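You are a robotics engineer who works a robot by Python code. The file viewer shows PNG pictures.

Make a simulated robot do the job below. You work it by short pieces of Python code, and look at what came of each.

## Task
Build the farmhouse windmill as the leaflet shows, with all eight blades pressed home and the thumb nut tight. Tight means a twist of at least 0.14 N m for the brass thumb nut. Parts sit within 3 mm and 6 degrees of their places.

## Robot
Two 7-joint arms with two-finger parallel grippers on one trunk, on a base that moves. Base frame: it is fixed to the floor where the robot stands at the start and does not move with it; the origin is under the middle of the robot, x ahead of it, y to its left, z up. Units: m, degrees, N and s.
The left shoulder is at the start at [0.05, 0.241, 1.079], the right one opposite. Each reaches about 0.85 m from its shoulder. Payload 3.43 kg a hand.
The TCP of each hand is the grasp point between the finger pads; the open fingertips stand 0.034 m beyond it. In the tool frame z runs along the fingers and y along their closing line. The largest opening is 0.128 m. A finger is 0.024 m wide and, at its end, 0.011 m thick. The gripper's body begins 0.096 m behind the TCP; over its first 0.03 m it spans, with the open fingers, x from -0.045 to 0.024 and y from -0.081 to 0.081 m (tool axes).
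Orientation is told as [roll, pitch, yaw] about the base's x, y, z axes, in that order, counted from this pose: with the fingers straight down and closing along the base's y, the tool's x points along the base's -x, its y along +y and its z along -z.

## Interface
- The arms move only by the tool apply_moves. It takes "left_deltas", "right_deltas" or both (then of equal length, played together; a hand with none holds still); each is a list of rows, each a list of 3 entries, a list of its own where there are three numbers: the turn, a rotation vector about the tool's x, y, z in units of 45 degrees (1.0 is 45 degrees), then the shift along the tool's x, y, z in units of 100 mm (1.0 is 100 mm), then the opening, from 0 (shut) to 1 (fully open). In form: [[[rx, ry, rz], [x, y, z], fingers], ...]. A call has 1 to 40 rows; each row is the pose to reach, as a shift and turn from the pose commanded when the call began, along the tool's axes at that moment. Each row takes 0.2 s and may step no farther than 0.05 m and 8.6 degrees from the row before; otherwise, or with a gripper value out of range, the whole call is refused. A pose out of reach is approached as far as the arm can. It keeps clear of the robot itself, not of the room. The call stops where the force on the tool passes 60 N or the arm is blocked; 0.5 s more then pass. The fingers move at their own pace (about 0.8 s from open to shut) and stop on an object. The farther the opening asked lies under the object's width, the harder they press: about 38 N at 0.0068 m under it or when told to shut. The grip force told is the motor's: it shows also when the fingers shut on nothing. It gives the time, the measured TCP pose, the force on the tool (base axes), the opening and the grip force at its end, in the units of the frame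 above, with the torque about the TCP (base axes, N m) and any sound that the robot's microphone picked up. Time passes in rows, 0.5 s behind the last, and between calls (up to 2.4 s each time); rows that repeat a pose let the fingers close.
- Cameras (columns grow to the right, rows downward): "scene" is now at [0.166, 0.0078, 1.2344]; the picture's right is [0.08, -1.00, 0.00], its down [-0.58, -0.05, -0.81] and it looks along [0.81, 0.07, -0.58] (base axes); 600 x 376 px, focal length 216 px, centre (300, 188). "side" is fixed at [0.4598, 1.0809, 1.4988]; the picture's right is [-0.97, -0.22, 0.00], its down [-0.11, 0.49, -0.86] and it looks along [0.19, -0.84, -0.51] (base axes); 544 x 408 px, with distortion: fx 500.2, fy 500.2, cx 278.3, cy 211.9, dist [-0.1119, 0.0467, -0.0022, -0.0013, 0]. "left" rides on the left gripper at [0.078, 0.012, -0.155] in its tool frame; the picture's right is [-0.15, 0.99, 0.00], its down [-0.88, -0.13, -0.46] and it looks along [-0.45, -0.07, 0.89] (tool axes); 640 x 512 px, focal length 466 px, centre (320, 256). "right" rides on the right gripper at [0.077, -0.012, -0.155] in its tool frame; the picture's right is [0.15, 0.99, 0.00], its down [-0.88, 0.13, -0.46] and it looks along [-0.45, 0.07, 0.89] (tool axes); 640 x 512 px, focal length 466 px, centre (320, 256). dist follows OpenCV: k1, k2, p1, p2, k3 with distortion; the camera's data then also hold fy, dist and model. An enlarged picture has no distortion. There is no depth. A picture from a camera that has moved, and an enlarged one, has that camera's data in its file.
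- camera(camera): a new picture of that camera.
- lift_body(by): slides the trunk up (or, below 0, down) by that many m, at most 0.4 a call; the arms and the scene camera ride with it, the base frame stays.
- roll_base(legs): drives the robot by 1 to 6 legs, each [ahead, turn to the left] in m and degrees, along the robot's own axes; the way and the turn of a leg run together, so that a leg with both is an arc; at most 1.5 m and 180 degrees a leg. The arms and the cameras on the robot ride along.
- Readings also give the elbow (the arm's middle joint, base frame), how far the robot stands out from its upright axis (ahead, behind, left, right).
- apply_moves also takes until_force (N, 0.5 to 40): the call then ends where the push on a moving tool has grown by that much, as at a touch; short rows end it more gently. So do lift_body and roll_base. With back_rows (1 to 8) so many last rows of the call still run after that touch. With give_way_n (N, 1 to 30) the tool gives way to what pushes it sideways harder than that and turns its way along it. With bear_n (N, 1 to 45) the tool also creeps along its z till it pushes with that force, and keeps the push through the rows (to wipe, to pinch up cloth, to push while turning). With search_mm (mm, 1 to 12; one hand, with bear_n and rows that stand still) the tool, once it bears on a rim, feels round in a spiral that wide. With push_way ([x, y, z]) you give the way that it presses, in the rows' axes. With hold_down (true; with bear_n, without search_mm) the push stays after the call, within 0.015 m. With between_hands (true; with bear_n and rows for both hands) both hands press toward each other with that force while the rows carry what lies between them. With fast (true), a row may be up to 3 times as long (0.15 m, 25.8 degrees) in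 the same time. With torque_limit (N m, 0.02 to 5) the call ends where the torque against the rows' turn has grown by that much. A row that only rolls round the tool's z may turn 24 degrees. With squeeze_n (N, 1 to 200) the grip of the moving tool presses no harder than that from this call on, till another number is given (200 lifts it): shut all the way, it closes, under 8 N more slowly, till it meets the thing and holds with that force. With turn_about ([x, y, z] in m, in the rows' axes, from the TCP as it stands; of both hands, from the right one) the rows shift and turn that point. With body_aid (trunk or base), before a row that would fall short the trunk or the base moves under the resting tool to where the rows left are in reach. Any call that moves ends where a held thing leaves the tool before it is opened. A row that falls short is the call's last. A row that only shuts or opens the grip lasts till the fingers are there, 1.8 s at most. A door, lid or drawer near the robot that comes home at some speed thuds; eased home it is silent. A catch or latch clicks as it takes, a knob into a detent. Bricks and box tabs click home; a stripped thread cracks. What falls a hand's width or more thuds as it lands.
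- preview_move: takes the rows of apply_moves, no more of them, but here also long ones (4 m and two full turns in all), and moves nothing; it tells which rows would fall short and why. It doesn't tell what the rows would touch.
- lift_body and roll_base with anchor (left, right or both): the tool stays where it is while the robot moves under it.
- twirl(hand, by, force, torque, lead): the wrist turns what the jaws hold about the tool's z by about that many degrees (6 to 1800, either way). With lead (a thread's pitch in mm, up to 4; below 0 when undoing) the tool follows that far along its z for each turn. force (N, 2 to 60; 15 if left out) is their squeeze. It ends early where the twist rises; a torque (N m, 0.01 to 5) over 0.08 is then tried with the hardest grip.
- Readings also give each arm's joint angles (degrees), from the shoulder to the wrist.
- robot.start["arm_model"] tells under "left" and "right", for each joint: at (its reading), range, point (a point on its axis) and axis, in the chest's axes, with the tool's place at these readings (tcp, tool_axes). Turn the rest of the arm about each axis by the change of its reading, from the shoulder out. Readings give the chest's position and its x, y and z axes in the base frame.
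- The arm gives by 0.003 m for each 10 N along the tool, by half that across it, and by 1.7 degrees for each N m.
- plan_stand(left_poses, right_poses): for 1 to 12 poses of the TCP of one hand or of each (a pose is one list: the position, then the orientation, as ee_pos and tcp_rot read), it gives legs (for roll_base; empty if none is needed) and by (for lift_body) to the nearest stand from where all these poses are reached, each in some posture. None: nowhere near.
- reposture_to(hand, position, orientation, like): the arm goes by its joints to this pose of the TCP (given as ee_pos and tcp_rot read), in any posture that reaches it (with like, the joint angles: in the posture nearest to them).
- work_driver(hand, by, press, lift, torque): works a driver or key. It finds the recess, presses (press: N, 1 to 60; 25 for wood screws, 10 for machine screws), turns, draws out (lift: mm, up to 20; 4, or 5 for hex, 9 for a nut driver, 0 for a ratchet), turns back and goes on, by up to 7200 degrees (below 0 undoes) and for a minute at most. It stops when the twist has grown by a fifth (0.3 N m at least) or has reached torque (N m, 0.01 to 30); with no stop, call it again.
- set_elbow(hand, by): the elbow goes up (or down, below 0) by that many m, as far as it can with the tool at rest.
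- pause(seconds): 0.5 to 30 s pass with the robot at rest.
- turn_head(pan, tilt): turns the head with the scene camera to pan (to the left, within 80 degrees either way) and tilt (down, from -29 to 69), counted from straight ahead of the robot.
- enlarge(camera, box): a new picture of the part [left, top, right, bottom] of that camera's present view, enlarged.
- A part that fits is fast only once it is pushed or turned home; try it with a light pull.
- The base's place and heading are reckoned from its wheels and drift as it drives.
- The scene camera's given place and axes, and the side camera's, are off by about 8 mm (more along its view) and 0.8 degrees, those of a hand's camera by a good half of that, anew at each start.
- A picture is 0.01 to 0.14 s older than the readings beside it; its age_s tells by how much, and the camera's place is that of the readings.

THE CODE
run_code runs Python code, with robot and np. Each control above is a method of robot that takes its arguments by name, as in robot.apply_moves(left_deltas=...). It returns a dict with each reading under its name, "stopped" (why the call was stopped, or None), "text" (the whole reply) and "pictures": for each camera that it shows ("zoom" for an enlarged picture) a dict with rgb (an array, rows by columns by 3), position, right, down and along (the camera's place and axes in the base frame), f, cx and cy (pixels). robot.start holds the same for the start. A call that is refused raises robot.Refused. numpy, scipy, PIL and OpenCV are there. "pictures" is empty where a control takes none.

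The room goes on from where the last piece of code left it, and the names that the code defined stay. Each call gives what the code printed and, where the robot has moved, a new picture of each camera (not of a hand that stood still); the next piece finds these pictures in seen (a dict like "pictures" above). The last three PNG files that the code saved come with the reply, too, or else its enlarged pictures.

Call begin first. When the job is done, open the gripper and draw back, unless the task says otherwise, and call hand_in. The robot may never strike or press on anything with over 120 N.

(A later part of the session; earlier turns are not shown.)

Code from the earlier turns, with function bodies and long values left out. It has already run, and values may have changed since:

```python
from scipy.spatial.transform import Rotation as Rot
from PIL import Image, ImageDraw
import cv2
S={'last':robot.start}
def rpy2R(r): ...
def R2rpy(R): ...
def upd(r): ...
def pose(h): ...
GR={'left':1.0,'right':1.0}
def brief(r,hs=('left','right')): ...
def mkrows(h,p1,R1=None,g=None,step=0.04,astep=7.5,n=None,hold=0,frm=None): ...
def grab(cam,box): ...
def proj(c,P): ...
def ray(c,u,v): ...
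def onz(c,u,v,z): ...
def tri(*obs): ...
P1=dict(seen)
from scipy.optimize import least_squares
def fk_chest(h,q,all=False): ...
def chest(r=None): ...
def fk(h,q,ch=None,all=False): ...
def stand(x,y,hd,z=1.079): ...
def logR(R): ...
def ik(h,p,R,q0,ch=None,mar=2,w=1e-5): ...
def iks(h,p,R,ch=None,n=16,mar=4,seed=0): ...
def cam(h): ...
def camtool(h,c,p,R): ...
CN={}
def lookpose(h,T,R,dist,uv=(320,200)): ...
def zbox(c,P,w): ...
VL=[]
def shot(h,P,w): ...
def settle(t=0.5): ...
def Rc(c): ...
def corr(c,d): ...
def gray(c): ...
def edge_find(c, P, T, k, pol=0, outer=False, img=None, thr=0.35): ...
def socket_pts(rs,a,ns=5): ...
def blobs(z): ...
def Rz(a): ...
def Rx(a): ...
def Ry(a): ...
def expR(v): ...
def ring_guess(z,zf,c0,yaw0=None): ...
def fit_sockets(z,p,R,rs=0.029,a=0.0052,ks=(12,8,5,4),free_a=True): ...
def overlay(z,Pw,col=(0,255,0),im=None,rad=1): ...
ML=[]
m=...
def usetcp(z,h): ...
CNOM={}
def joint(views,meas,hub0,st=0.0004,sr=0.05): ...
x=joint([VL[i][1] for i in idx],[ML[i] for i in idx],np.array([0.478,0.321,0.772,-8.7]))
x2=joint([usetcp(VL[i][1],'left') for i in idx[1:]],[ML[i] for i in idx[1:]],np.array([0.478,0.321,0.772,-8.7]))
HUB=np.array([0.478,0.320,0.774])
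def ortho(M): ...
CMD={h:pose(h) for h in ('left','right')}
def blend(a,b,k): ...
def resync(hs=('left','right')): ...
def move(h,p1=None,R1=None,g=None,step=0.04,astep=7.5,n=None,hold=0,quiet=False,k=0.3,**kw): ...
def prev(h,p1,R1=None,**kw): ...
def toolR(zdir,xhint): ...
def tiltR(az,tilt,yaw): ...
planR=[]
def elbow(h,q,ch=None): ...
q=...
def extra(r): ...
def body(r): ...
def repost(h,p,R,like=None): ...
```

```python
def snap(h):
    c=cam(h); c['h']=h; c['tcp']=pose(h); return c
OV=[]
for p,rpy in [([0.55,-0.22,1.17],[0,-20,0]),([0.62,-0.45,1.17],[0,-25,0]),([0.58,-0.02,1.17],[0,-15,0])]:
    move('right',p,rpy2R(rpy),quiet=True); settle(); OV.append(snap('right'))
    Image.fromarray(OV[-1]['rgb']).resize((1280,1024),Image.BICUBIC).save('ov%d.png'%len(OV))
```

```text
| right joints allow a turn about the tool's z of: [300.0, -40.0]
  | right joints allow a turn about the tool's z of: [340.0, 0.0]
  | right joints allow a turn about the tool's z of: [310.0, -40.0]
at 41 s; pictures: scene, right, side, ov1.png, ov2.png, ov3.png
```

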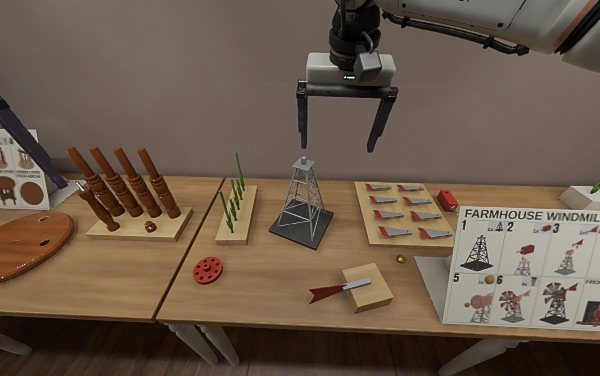

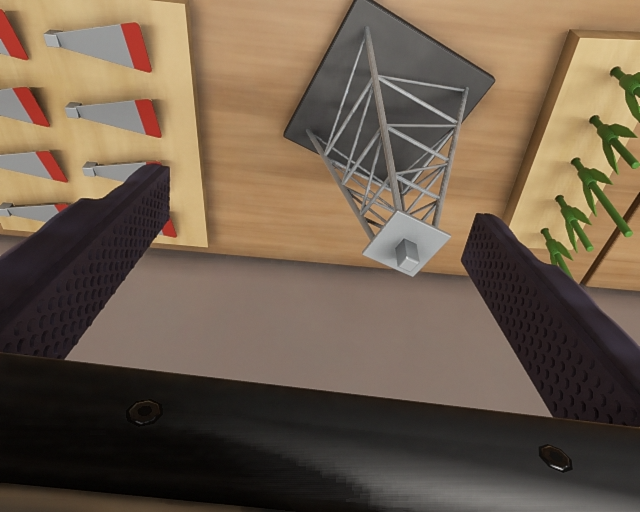

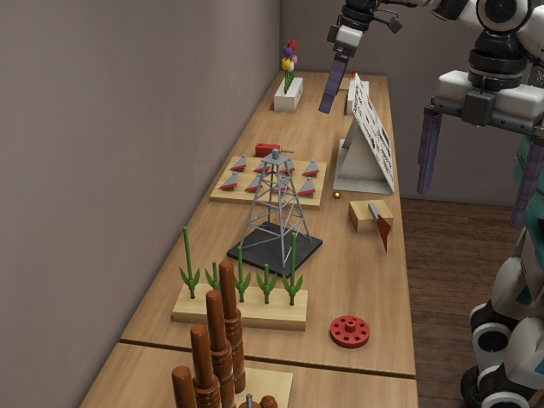

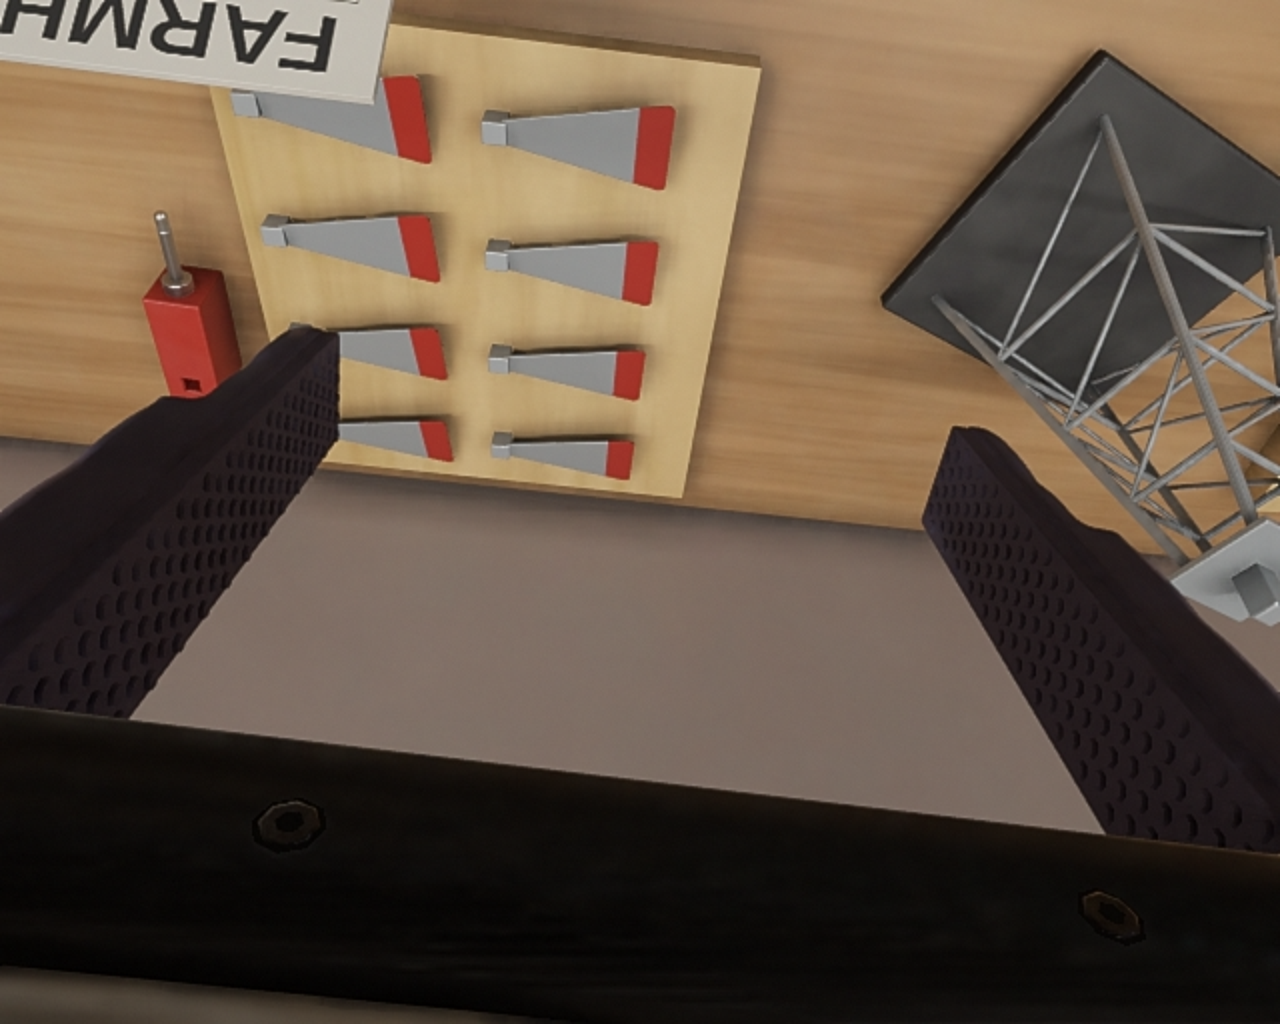

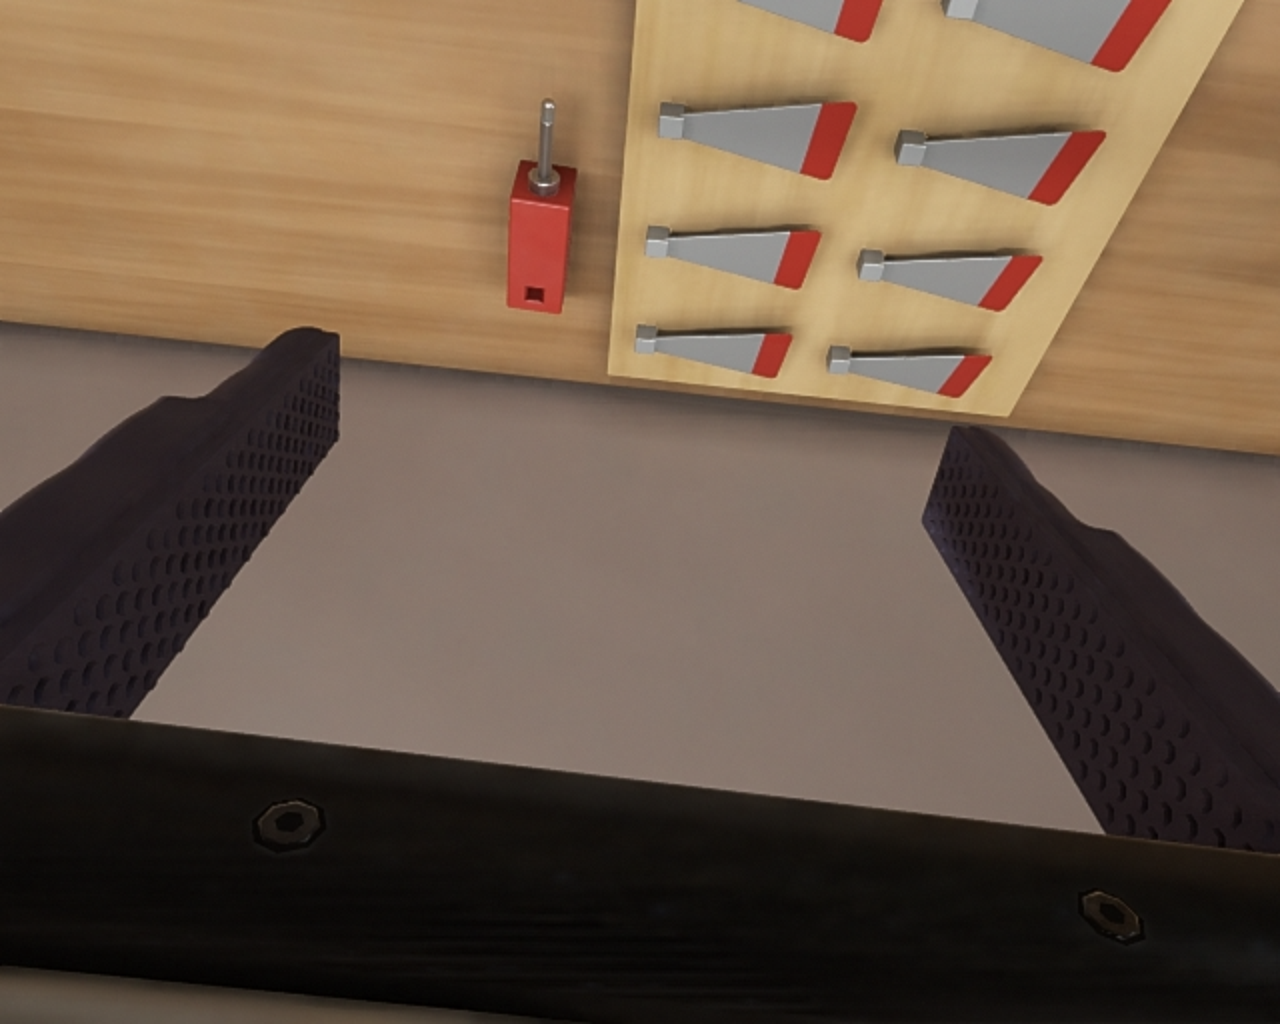

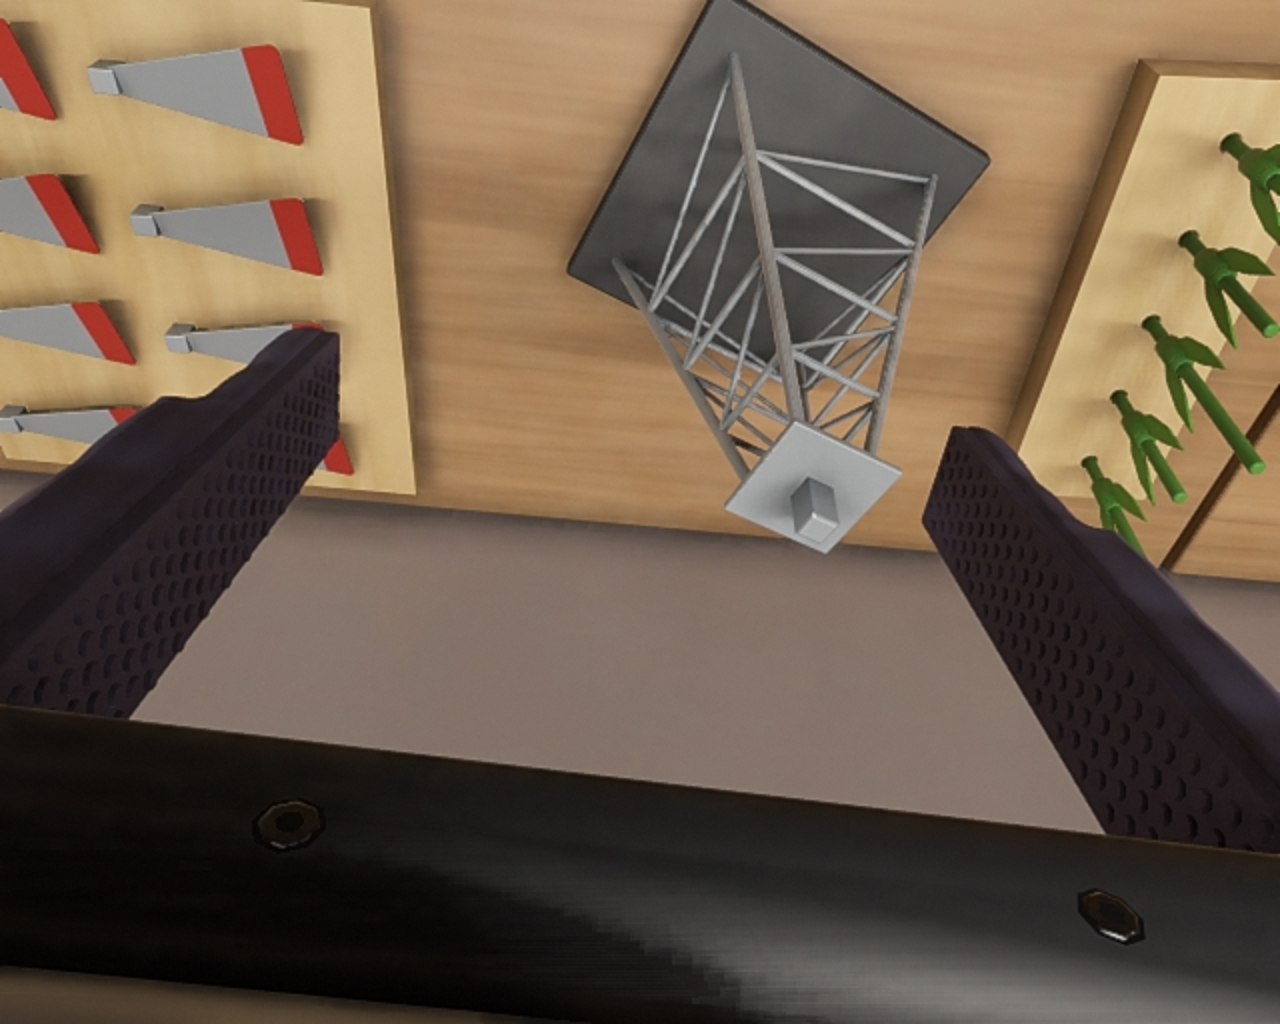

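```python
def T2(*o): return tri(*[(c,u/2,v/2) for c,u,v in o])
a,b,c3=OV
print('peg top',T2((a,1262,610),(c3,817,524)))
print('plat corner',T2((a,1170,578),(c3,724,508)))
print('base corner R',T2((a,881,300),(c3,567,271)))
print('head hole',T2((a,191,385),(b,535,294)))
print('shaft tip',T2((a,160,215),(b,548,103)))
print('blade L2',T2((a,496,257),(b,909,152),(c3,142,222)))
print('blade R2',T2((a,273,234),(b,670,125)))
print('blade L4',T2((a,501,448),(b,838,362)))
print('blade L1',T2((a,493,131),(c3,102,80)))
print('board far L',T2((a,683,497),(b,1009,416),(c3,416,494)))
print('board near L',T2((a,761,69),(c3,370,10)))
print('leaflet corner',tri((a,186.5,51),(P1['right'],176,358)))
print('wall',[onz(a,u/2,v/2,0.76) for u,v in [(30,440),(900,528)]])
move('right',[0.42,-0.15,1.17],rpy2R([0,0,0]),quiet=True)
r=body(robot.roll_base(legs=[[0,35]]))
r=body(robot.lift_body(by=-0.06))
q=S['last']['right_joint angles']
planR=[]
for tl,yaw,d,uv in [(0,60,0.29,(330,200)),(15,20,0.29,(330,150)),(0,-20,0.27,(330,180)),(10,-60,0.28,(320,130)),(15,-100,0.28,(320,130)),(10,-140,0.28,(320,150)),(20,-180,0.28,(320,180)),(10,-215,0.28,(320,200))]:
    R=tiltR(50,tl,yaw); p=lookpose('right',HUB,R,d,uv); q,e=ik('right',p,R,q); print(p,R[:,2],q.round(0),round(e,4)); planR.append((p,R))
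```

```text
peg top (array([0.6982, 0.0587, 1.0373]), array([0.0015, 0.0015]))
plat corner (array([0.7049, 0.0254, 1.0233]), array([0.0012, 0.0012]))
base corner R (array([ 0.7489, -0.0568,  0.7708]), array([0.0007, 0.0007]))
head hole (array([ 0.8734, -0.5046,  0.8102]), array([0.0012, 0.0012]))
shaft tip (array([ 0.7551, -0.5055,  0.7919]), array([0.0011, 0.0011]))
blade L2 (array([ 0.746 , -0.3032,  0.7951]), array([0.0012, 0.0025, 0.0014]))
blade R2 (array([ 0.7543, -0.4373,  0.7952]), array([0.0013, 0.0013]))
blade L4 (array([ 0.9076, -0.2941,  0.7934]), array([0.0008, 0.0008]))
blade L1 (array([ 0.6658, -0.3068,  0.7955]), array([0.0001, 0.0001]))
board far L (array([ 0.943 , -0.1519,  0.783 ]), array([0.0008, 0.0017, 0.001 ]))
board near L (array([ 0.6156, -0.1689,  0.7798]), array([0.0002, 0.0002]))
leaflet corner (array([ 0.5464, -0.3081,  1.0325]), array([0.0018, 0.0018]))
wall [array([ 1.0044, -0.6773,  0.76  ]), array([0.9666, 0.0361, 0.76  ])]
  | right joints allow a turn about the tool's z of: [310.0, -60.0]
base [-0.0018, 0.0058, 35.0] chest [0.0006, 0.0005, 1.2166] travel [-0.389, 0.012] stopped None
base [-0.0018, 0.0058, 35.1] chest [-0.0, -0.001, 1.1591] travel [-0.329, 0.072] stopped None
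[0.4755 0.2969 0.8907] [ 0.  0. -1.] [  93.    5. -104.   58.  -80.   80. -153.] 0.0
[0.4656 0.2927 0.8963] [ 0.1664  0.1983 -0.9659] [  95.   15. -104.   83.  -96.   69.  -95.] 0.0
[0.4722 0.3154 0.8756] [ 0.  0. -1.] [  90.    1. -100.   51.  -84.   82.  -75.] 0.0
[0.4772 0.2887 0.89  ] [ 0.1116  0.133  -0.9848] [  92.   14. -101.   76.  -93.   74.  -22.] 0.0
[0.4581 0.277  0.8844] [ 0.1664  0.1983 -0.9659] [  91.   19. -100.   88. -101.   72.   27.] 0.0
[0.4592 0.298  0.8867] [ 0.1116  0.133  -0.9848] [ 89.  13. -97.  76. -97.  77.  60.] 0.0
[0.461  0.2917 0.8805] [ 0.2198  0.262  -0.9397] [  85.   19.  -94.   89. -112.   74.  109.] 0.0
[0.4829 0.2972 0.8805] [ 0.1116  0.133  -0.9848] [  84.   13.  -89.   72. -103.   81.  130.] 0.0
at 47 s; pictures: scene, right, left, side
```

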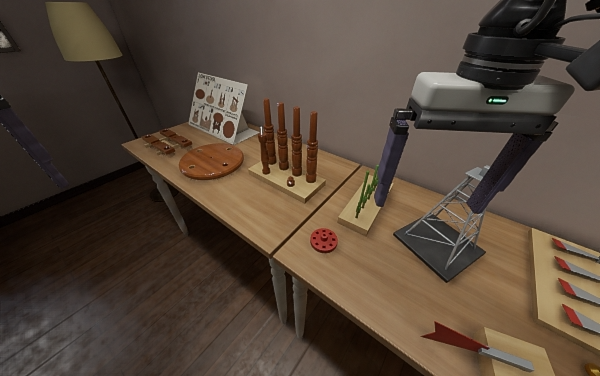

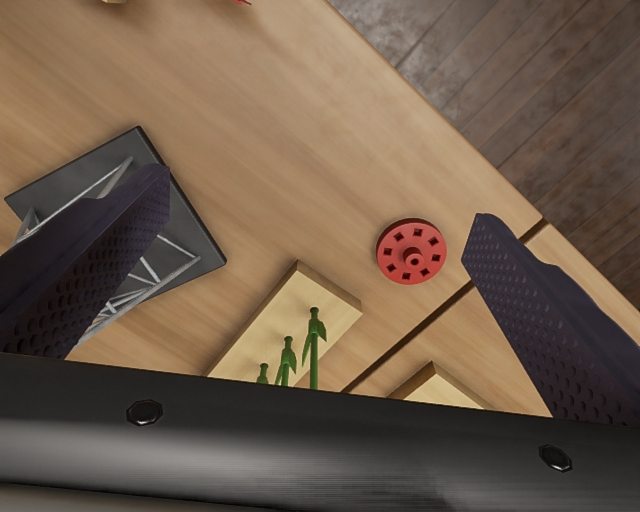

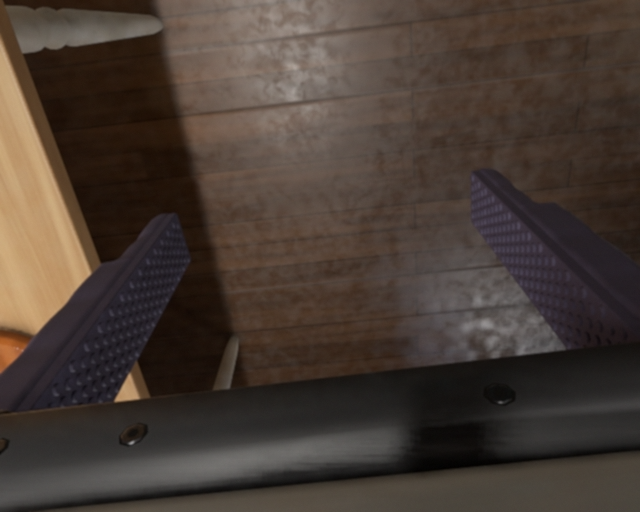

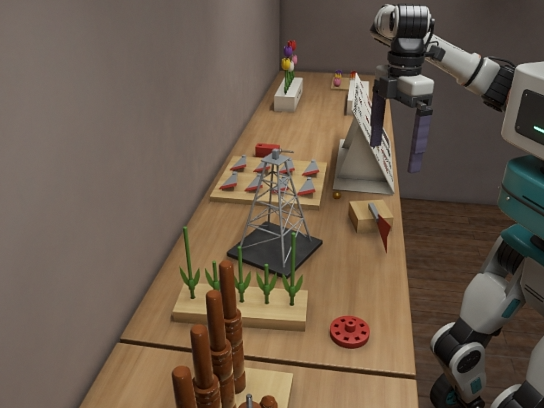

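```python
_oldextra=extra
def extra(r):
    e=[l for l in r['text'].split('\n') if not l.startswith(('time','left_','right_','trunk travel','robot x','stands out','chest ','head pan')) and 'joints allow a turn' not in l]
    if e: print('  |',' | '.join(e))
def move(h,p1=None,R1=None,g=None,step=0.04,astep=7.5,n=None,hold=0,quiet=False,k=0.3,**kw):
    if p1 is None: p1=CMD[h][0]
    if R1 is None: R1=CMD[h][1]
    p1=np.array(p1,float); rows=mkrows(h,p1,R1,g,step,astep,n,hold,frm=CMD[h])
    r=upd(robot.apply_moves(**{h+'_deltas':rows},**kw))
    if g is not None: GR[h]=g
    m=pose(h); err=np.linalg.norm(m[0]-p1); ae=np.degrees(np.linalg.norm(logR(m[1]@R1.T)))
    special=any(a in kw for a in ('bear_n','give_way_n','search_mm','body_aid'))
    r['bad']=bool(r['stopped'] or err>0.006 or ae>3 or 'out of reach' in r['text'])
    if r['bad'] or special: CMD[h]=m
    else: CMD[h]=blend((p1,R1),m,k)
    if not quiet or r['bad']:
        brief(r,(h,)); print('  err mm',((m[0]-p1)*1e3).round(1),'deg %.1f'%ae,'elbow',r[h+'_elbow'])
    extra(r); return r
def go(*a,**kw):
    kw.setdefault('quiet',True); r=move(*a,**kw)
    if r['bad']: raise RuntimeError('move fell short')
    return r
def shot(h,P,w):
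    c=cam(h); z=grab(h,zbox(c,P,w))
    for a in (c,z): a['h']=h; a['tcp']=pose(h); a['cmd']=CMD[h]; a['q']=S['last'][h+'_joint angles']; a['ch']=chest()
    return c,z
VR=[]
go('right',[0.46,0.28,1.0],planR[0][1])
for p,R in planR:
    go('right',p,R,step=0.03); settle(); VR.append(shot('right',HUB,200))
go('right',[0.44,0.25,1.0],tiltR(50,10,-100))
m=np.vstack([np.hstack([cv2.resize(VR[i*4+j][1]['rgb'],(320,256)) for j in range(4)]) for i in range(2)])
Image.fromarray(m).save('m.png')
```

```text
t=48.2 stopped=None
 right p=[0.461, 0.2833, 0.9928] rpy=[0.2, 0.2, 60.2] F=[-0.3, 0.8, -0.1] M=[0.0, 0.0, -0.05] w=0.1279 g=0.1 q=[101.9, 8.9, -96.7, 64.4, -77.0, 91.0, -150.0]
  err mm [ 1.   3.3 -7.2] deg 0.3 elbow [0.4457, -0.0159, 1.2208]
Traceback (most recent call last):
  File "code20", line 29, in <module>
    go('right',[0.46,0.28,1.0],planR[0][1])
    ~~^^^^^^^^^^^^^^^^^^^^^^^^^^^^^^^^^^^^^
  File "code20", line 22, in go
    if r['bad']: raise RuntimeError('move fell short')
                 ^^^^^^^^^^^^^^^^^^^^^^^^^^^^^^^^^^^^^
RuntimeError: move fell short
at 48 s; pictures: scene, right, side
```

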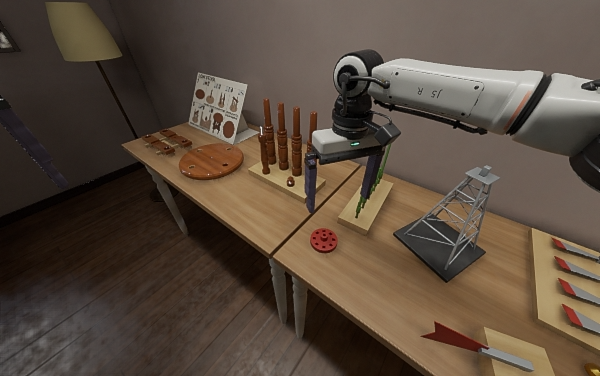

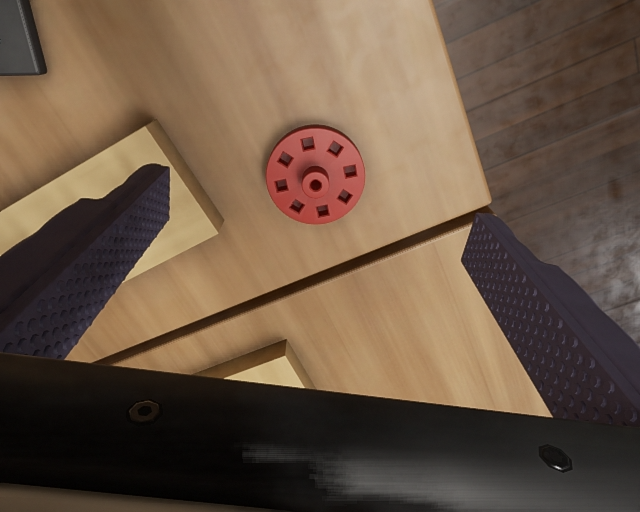

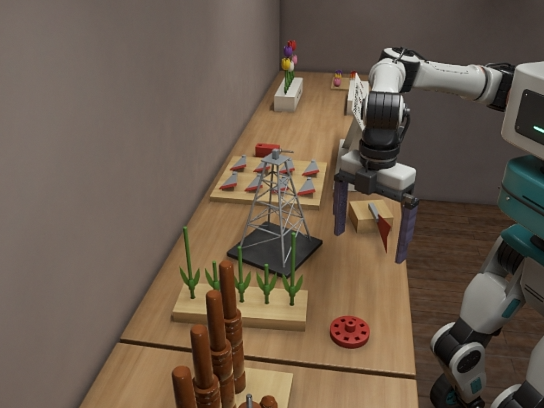

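```python
def body(r):
    upd(r); extra(r); st=r['stopped']; r=settle(1.0); resync(); print('base',r['robot x, y, heading'],'chest',r['chest position'],'travel',r['trunk travel left (down, up)'],'stopped',st); return r
settle(); resync(); print(S['last']['chest position'],CMD['right'][0])
VR=[]
for p,R in planR:
    go('right',p,R,step=0.03); settle(); VR.append(shot('right',HUB,200)); print(((pose('right')[0]-p)*1e3).round(1),S['last']['chest position'])
go('right',[0.44,0.25,1.0],tiltR(50,10,-100))
m=np.vstack([np.hstack([cv2.resize(VR[i*4+j][1]['rgb'],(320,256)) for j in range(4)]) for i in range(2)])
Image.fromarray(m).save('m.png')
```

```text
[0.0001, -0.0008, 1.1591] [0.4611 0.2837 0.9931]
[-0.  -3.5  3.9] [0.0001, -0.0009, 1.1591]
[-1.  -2.2  3.1] [-0.0001, -0.0002, 1.1627]
[-0.9 -3.3  2.4] [-0.0001, -0.0002, 1.1627]
[-1.1 -2.1  1.9] [-0.0001, -0.0002, 1.1627]
[0.  0.3 1.2] [0.0006, -0.0002, 1.1628]
[-0.4  0.6 -0.7] [0.0006, -0.0002, 1.1628]
[-0.7 -0.2  0.7] [0.0006, -0.0002, 1.1578]
[-0.8 -0.6 -0.6] [0.0006, -0.0002, 1.1578]
at 68 s; pictures: scene, right, side, m.png
```

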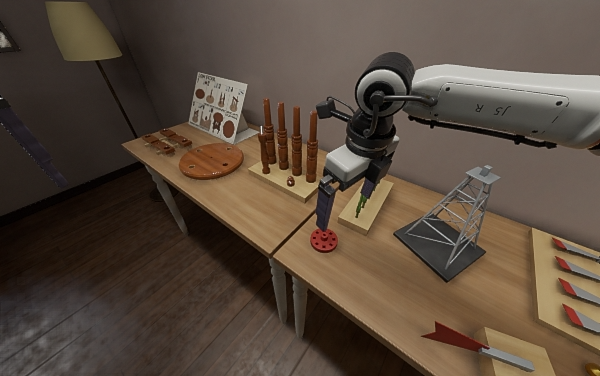

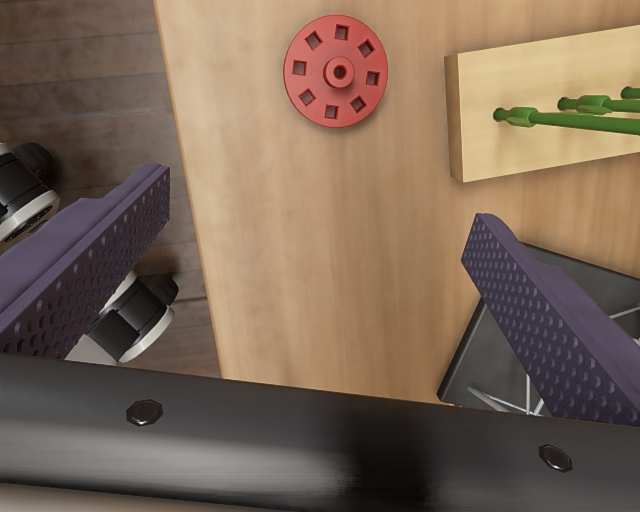

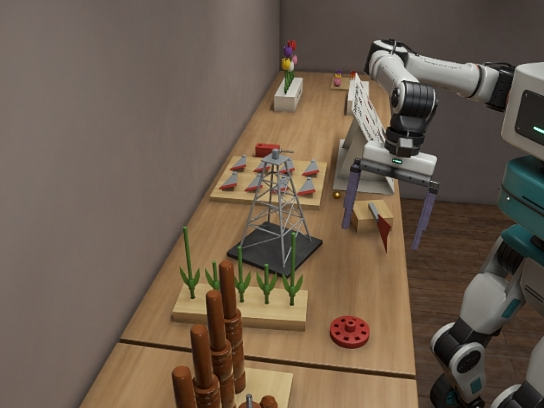

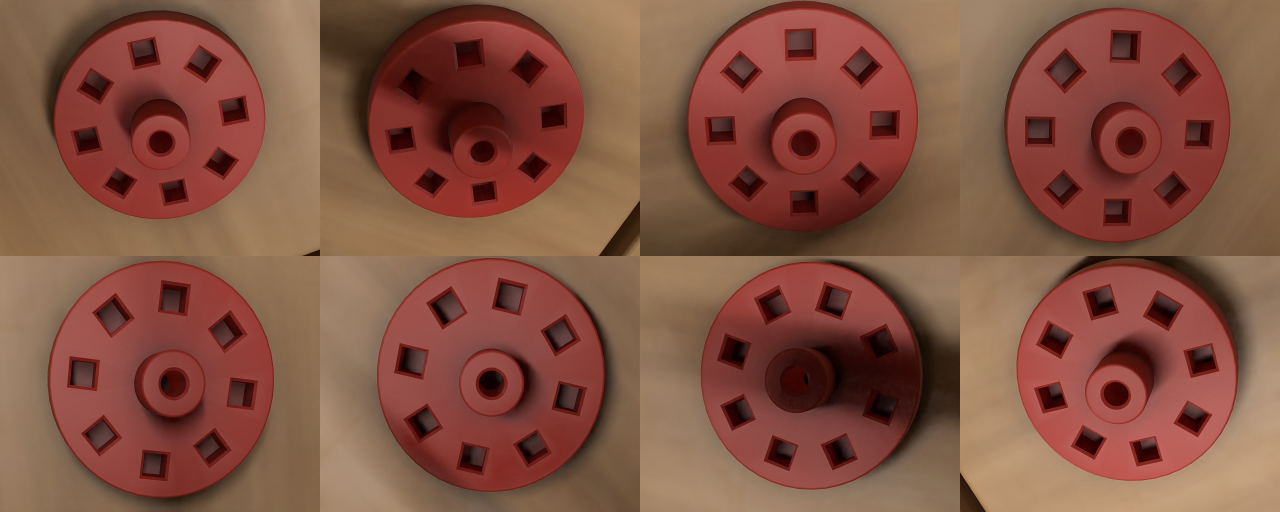

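```python
MR=[]
for c,z in VR:
    p,yaw,rr=ring_guess(z,0.774,np.array([0.478,0.321,0]))
    p,R,a,m,res=fit_sockets(z,p,Rz(yaw),a=0.00523,free_a=False,ks=(12,10,8,8,5,3,2)); MR.append(m)
    print(p,Rot.from_matrix(R).as_euler('xyz',degrees=True),m[2].sum(),res[m[2]].std().round(2))
ts=[camtool('right',z,*z['tcp']) for c,z in VR]
print(np.mean([t[0] for t in ts],0),np.std([t[0] for t in ts],0)); Rm=Rot.from_matrix([t[1] for t in ts]).mean().as_matrix(); print(np.degrees(logR(Rm@CNOM['right'][1].T)))
def fuse(z,h=None):
    h=h or z['h']; a=usetcp(z,h); p,R=blend((np.array(z['position']),ortho(Rc(z))),(a['position'],Rc(a)),0.5)
    o=dict(z); o['position']=p; o['right'],o['down'],o['along']=R.T; return o
h0=np.array([0.478,0.321,0.774,-8.7])
xa=joint([z for c,z in VR],MR,h0)
xb=joint([usetcp(z,'right') for c,z in VR],MR,h0)
xr=joint([fuse(z) for c,z in VR],MR,h0,st=0.00035)
xl=joint([fuse(VL[i][1]) for i in range(1,9)],ML[1:],h0,st=0.00035)
for c,z in VR:
    p,R=fk('right',z['q'],z['ch']); print(((p-z['tcp'][0])*1e3).round(1),np.degrees(logR(R@z['tcp'][1].T)).round(2))
```

```text
[0.4775 0.3164 0.7796] [ 0.0744 -0.2601 -9.4757] 159 0.11
[0.4747 0.3158 0.7822] [-1.4093  2.2242 -8.3728] 79 0.41
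[0.4759 0.3207 0.7802] [-0.1794 -0.1422 -9.4711] 156 0.13
[0.4775 0.319  0.7806] [-0.2849  0.0983 -9.5398] 160 0.12
[0.4786 0.3204 0.7801] [-0.1372  0.4372 -9.5325] 160 0.1
[0.4819 0.3189 0.7799] [-0.1553  0.2435 -9.3506] 160 0.09
[0.4809 0.3173 0.7797] [ 0.1469  0.3885 -9.2792] 151 0.11
[0.4804 0.3162 0.7796] [ 0.3012  0.1541 -9.441 ] 159 0.1
[ 0.0776 -0.0113 -0.156 ] [0.0007 0.0007 0.0005]
[ 0.002   0.0211 -0.0476]
dt mm [-2.6492  0.8957 -0.8777] +- [0.4925 0.7846 3.0393] dr deg [-0.1194  0.5319 -0.8333] +- [0.062  0.1364 0.2688]
hub [0.4789 0.3187 0.7755] [0.0003 0.0004 0.0018] -8.43787588754474 rs 0.02964416257793086 0.0003611152063292353 cost 299.02484815736256
[[-0.2  -0.02 -0.36  0.03  0.01 -0.02]
 [ 0.53 -1.26  0.35 -0.21 -0.07  0.42]
 [-0.58  0.39  0.89  0.01 -0.02 -0.03]
 [ 0.85 -0.7   0.21  0.09  0.09 -0.05]
 [ 0.52  0.52 -0.23 -0.    0.08 -0.11]
 [-0.87  0.53 -0.24 -0.02 -0.07  0.02]
 [ 0.02  0.31 -0.42 -0.   -0.01  0.04]
 [-0.27 -0.14 -0.06  0.03 -0.   -0.02]]
dt mm [-1.9421  0.2952  1.5224] +- [0.4858 0.7764 2.9448] dr deg [-0.1174  0.5967 -0.9728] +- [0.062  0.1369 0.2708]
hub [0.4788 0.319  0.7767] [0.0003 0.0004 0.0018] -8.334239609358608 rs 0.02914896298692458 0.00034693724659770446 cost 290.49316809348073
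[[-0.09 -0.47 -0.18  0.08  0.03 -0.08]
 [ 0.11 -1.02  1.2  -0.24 -0.11  0.43]
 [ 0.06  0.22  0.16  0.01  0.04 -0.09]
 [ 1.03 -0.02 -0.49  0.05  0.1  -0.01]
 [-0.38  0.27  0.24  0.   -0.02 -0.02]
 [ 0.02  0.91 -0.33 -0.04 -0.   -0.  ]
 [-0.1  -0.08 -0.07  0.02 -0.01  0.01]
 [-0.46  0.11 -0.22  0.02 -0.02  0.02]]
dt mm [-2.2609  0.5245  0.6122] +- [0.4778 0.7199 2.7823] dr deg [-0.1132  0.5522 -0.8857] +- [0.0616 0.1353 0.2666]
hub [0.4788 0.3189 0.7759] [0.0002 0.0003 0.0016] -8.407676126858718 rs 0.029387726857951126 0.00032464421404729016 cost 292.0216494218512
[[-0.13 -0.22 -0.27  0.06  0.02 -0.05]
 [ 0.28 -0.98  0.69 -0.19 -0.08  0.42]
 [-0.22  0.28  0.51  0.    0.01 -0.06]
 [ 0.85 -0.35 -0.13  0.08  0.11 -0.02]
 [ 0.06  0.37 -0.   -0.01  0.03 -0.06]
 [-0.38  0.66 -0.28 -0.04 -0.04  0.01]
 [-0.    0.11 -0.23  0.01 -0.01  0.03]
 [-0.33 -0.02 -0.15  0.03 -0.01 -0.  ]]
dt mm [-1.8591  0.9463 -2.188 ] +- [0.506  0.531  1.1509] dr deg [ 0.2293 -0.0264  0.1512] +- [0.0469 0.1126 0.1724]
hub [0.478  0.32   0.7746] [0.0002 0.0002 0.001 ] -8.872456035219901 rs 0.028924577516037803 0.0001276993387462923 cost 65.54731993074193
[[ 0.11 -0.29  0.87  0.04  0.    0.02]
 [-0.12  0.29 -0.09 -0.02 -0.01  0.02]
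 [-0.2   0.19 -0.72 -0.02 -0.02 -0.04]
 [ 0.13 -0.16 -0.1   0.01  0.    0.04]
 [-0.23 -0.12  0.06  0.02 -0.01 -0.05]
 [ 0.66  0.65  0.21 -0.05  0.05  0.07]
 [-0.17 -0.54  0.23  0.06  0.01 -0.05]
 [-0.09  0.01 -0.41 -0.03 -0.02 -0.02]]
[-0.7 -1.6 -0.3] [ 0.01 -0.02  0.04]
[-0.6  0.1 -0.6] [-0.05  0.08  0.01]
[-0.4  0.4  0.1] [-0.11 -0.1   0.18]
[-0.1  0.9  0.2] [ 0.06 -0.    0.08]
[ 0.3 -0.8  0.5] [-0.03  0.   -0.04]
[ 0.4 -1.1  1.5] [ 0.03 -0.03 -0.03]
[ 1.3 -0.3 -0.4] [ 0.06 -0.05  0.02]
[ 0.6 -0.2 -0.8] [-0.05  0.13 -0.01]
at 68 s; pictures: none, as the robot has not moved
```

```python
z=VR[1][1]
for k in range(1):
    zc=corr(fuse(z),np.r_[-0.002,0.001,-0.004,np.radians([-0.1,0.4,-0.6])])
    p,yaw,rr=ring_guess(zc,0.7745,np.array([0.478,0.321,0]))
    p,R,a,m,res=fit_sockets(zc,p,Rz(-8.8),a=0.00523,free_a=False,ks=(10,8,8,5,3,2)); MR[1]=m
    print(p,Rot.from_matrix(R).as_euler('xyz',degrees=True),m[2].sum(),res[m[2]].std().round(2))
def joint(views,meas,hub0,st=0.0004,sr=0.05,show=True):
    n=len(views); P,_=socket_pts(0.029,0.00523)
    def f(x):
        d=x[:6]; p=hub0[:3]+x[6:9]; R=Rz(hub0[3]+np.degrees(x[9])); Pw=P@R.T+p; out=[]
        for i,(z,(uv,nn,ok)) in enumerate(zip(views,meas)):
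            e=x[10+6*i:16+6*i]; zc=corr(z,d+e)
            out.append((((proj(zc,Pw)-uv)*nn).sum(1))[ok]/0.6); out.append(e[:3]/st); out.append(e[3:]/np.radians(sr))
        out.append(d[:3]/0.005); out.append(d[3:]/np.radians(0.6))
        return np.concatenate(out)
    s=least_squares(f,np.zeros(10+6*n),x_scale=1e-3,loss='soft_l1',f_scale=3)
    C=np.linalg.inv(s.jac.T@s.jac); sd=np.sqrt(np.diag(C))
    print('dt mm',s.x[:3]*1e3,'+-',sd[:3]*1e3,'dr deg',np.degrees(s.x[3:6]),'+-',np.degrees(sd[3:6]))
    e=s.x[10:].reshape(-1,6)
    print('  hub',hub0[:3]+s.x[6:9],hub0[3]+np.degrees(s.x[9]),'cost',s.cost,'rms',(e[:,:3].std()*1e3).round(2),np.degrees(e[:,3:].std()).round(3))
    return s.x
def withpose(z,p,R):
    o=dict(z); t,Rm=CNOM[z['h']]; o['position']=p+R@t; o['right'],o['down'],o['along']=(R@Rm).T; return o
def tcp_from_cam(z):
    t,Rm=CNOM[z['h']]; R=ortho(Rc(z))@Rm.T; return np.array(z['position'])-R@t,R
def tcp3(z):
    a=blend(tcp_from_cam(z),z['tcp'],0.5)
    return blend(a,fk(z['h'],z['q'],z['ch']),1/3) if 'q' in z else a
ii=[0,2,3,4,5,6,7]+([1] if res[m[2]].std()<0.25 else [])
M=[MR[i] for i in ii]; V=[VR[i][1] for i in ii]
print('cam');xa=joint(V,M,h0)
print('tcp');xb=joint([withpose(z,*z['tcp']) for z in V],M,h0)
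print('fk');xc=joint([withpose(z,*fk('right',z['q'],z['ch'])) for z in V],M,h0)
print('fk fixed chest');xc=joint([withpose(z,*fk('right',z['q'],(np.r_[0,0,z['ch'][0][2]],V[0]['ch'][1]))) for z in V],M,h0)
print('all');xr=joint([withpose(z,*tcp3(z)) for z in V],M,h0)
print('left');xl=joint([withpose(VL[i][1],*tcp3(VL[i][1])) for i in range(1,9)],ML[1:],h0)
```

```text
[0.4772 0.3172 0.778 ] [ 4.3732  0.3508 -8.4367] 82 0.54
cam
dt mm [-2.0899  1.3066  5.2584] +- [0.4793 0.7792 1.6895] dr deg [ 0.1916  0.288  -0.049 ] +- [0.064  0.1385 0.2957]
  hub [0.4789 0.3185 0.7754] -9.300337600913641 cost 106.6514171536036 rms 0.44 0.035
tcp
dt mm [-1.4011  1.2406  3.3285] +- [0.4807 0.772  1.652 ] dr deg [ 0.1783  0.3654 -0.2285] +- [0.0638 0.1384 0.2958]
  hub [0.479  0.319  0.7762] -9.15302162858723 cost 102.0468551683428 rms 0.36 0.033
fk
dt mm [-1.6337  2.4643  2.2656] +- [0.4769 0.7655 1.6361] dr deg [ 0.1935  0.3422 -0.2658] +- [0.0639 0.1382 0.2947]
  hub [0.4789 0.3183 0.7778] -9.091365396561814 cost 104.70156032997475 rms 0.45 0.027
fk fixed chest
dt mm [-1.6152  1.9077  2.6484] +- [0.4739 0.7604 1.6221] dr deg [ 0.1912  0.332  -0.2332] +- [0.0639 0.138  0.2939]
  hub [0.4787 0.3188 0.7772] -9.12585280389758 cost 103.07456876890058 rms 0.42 0.025
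all
dt mm [-1.7064  1.6756  3.5579] +- [0.4761 0.7574 1.6199] dr deg [ 0.1875  0.3291 -0.1779] +- [0.0637 0.1379 0.2941]
  hub [0.479  0.3186 0.7765] -9.185657803099076 cost 96.133287099844 rms 0.29 0.02
left
dt mm [-1.8843  0.8803 -2.6758] +- [0.5261 0.5651 0.855 ] dr deg [ 0.229  -0.0189  0.1428] +- [0.047  0.1155 0.178 ]
  hub [0.4779 0.3201 0.7743] -8.862030242888439 cost 62.95798283540449 rms 0.38 0.031
at 68 s; pictures: none, as the robot has not moved
```

```python
CAL={'left':xl[:6].copy(),'right':xr[:6].copy()}
def cc(z):
    """calibrated camera in the base frame, fused pose"""
    return corr(withpose(z,*tcp3(z)),CAL[z['h']])
def ct(z):
    """calibrated camera in the tool frame"""
    return corr(withpose(z,np.zeros(3),np.eye(3)),CAL[z['h']])
def zoom(h,box):
    z=grab(h,box); z['h']=h; z['tcp']=pose(h); z['q']=S['last'][h+'_joint angles']; z['ch']=chest(); z['w']=S['last'][h+'_gripper_width']; return z
FULL={h:dict(rgb=np.zeros((512,640,3),np.uint8),f=465.5,cx=320.,cy=256.,h=h) for h in ('left','right')}
def ztool(h,P,w): return zoom(h,zbox(ct(FULL[h]),P,w))
def zworld(h,P,w):
    p,R=pose(h); return ztool(h,R.T@(np.array(P)-p),w)
def line3(im,c,A,B,col=(0,255,0),th=1):
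    a,b=proj(c,[A,B]); cv2.line(im,tuple(np.round((a-0.5)*16).astype(int)),tuple(np.round((b-0.5)*16).astype(int)),col,th,cv2.LINE_AA,4)
def box3(im,c,p,R,lo,hi,col=(0,255,0)):
    V=np.array([[x,y,z] for x in (lo[0],hi[0]) for y in (lo[1],hi[1]) for z in (lo[2],hi[2])])@R.T+p
    for i in range(8):
        for b in (1,2,4):
            if not i&b: line3(im,c,V[i],V[i|b],col)
def save(ims,name='m.png',cols=2):
    ims=list(ims)
    while len(ims)%cols: ims.append(np.zeros_like(ims[0]))
    Image.fromarray(np.vstack([np.hstack(ims[i:i+cols]) for i in range(0,len(ims),cols)])).save(name)
FI=[];ims=[]
go('right',[0.47,0.12,1.0],tiltR(50,0,-100))
for g in (1.0,0.12):
    go('right',g=g,hold=5); settle(); w=S['last']['right_gripper_width']; print(w)
    for sg in (-1,1):
        z=ztool('right',[0,sg*w/2,0.026],107); FI.append((z,sg,w)); im=z['rgb'].copy()
        box3(im,ct(z),np.zeros(3),np.eye(3),[-0.012,sg*w/2,0.0],[0.012,sg*(w/2+0.011),0.034]); ims.append(im)
save(ims)
```

```text
0.1279
0.0153
at 74 s; pictures: scene, right, side, m.png
```

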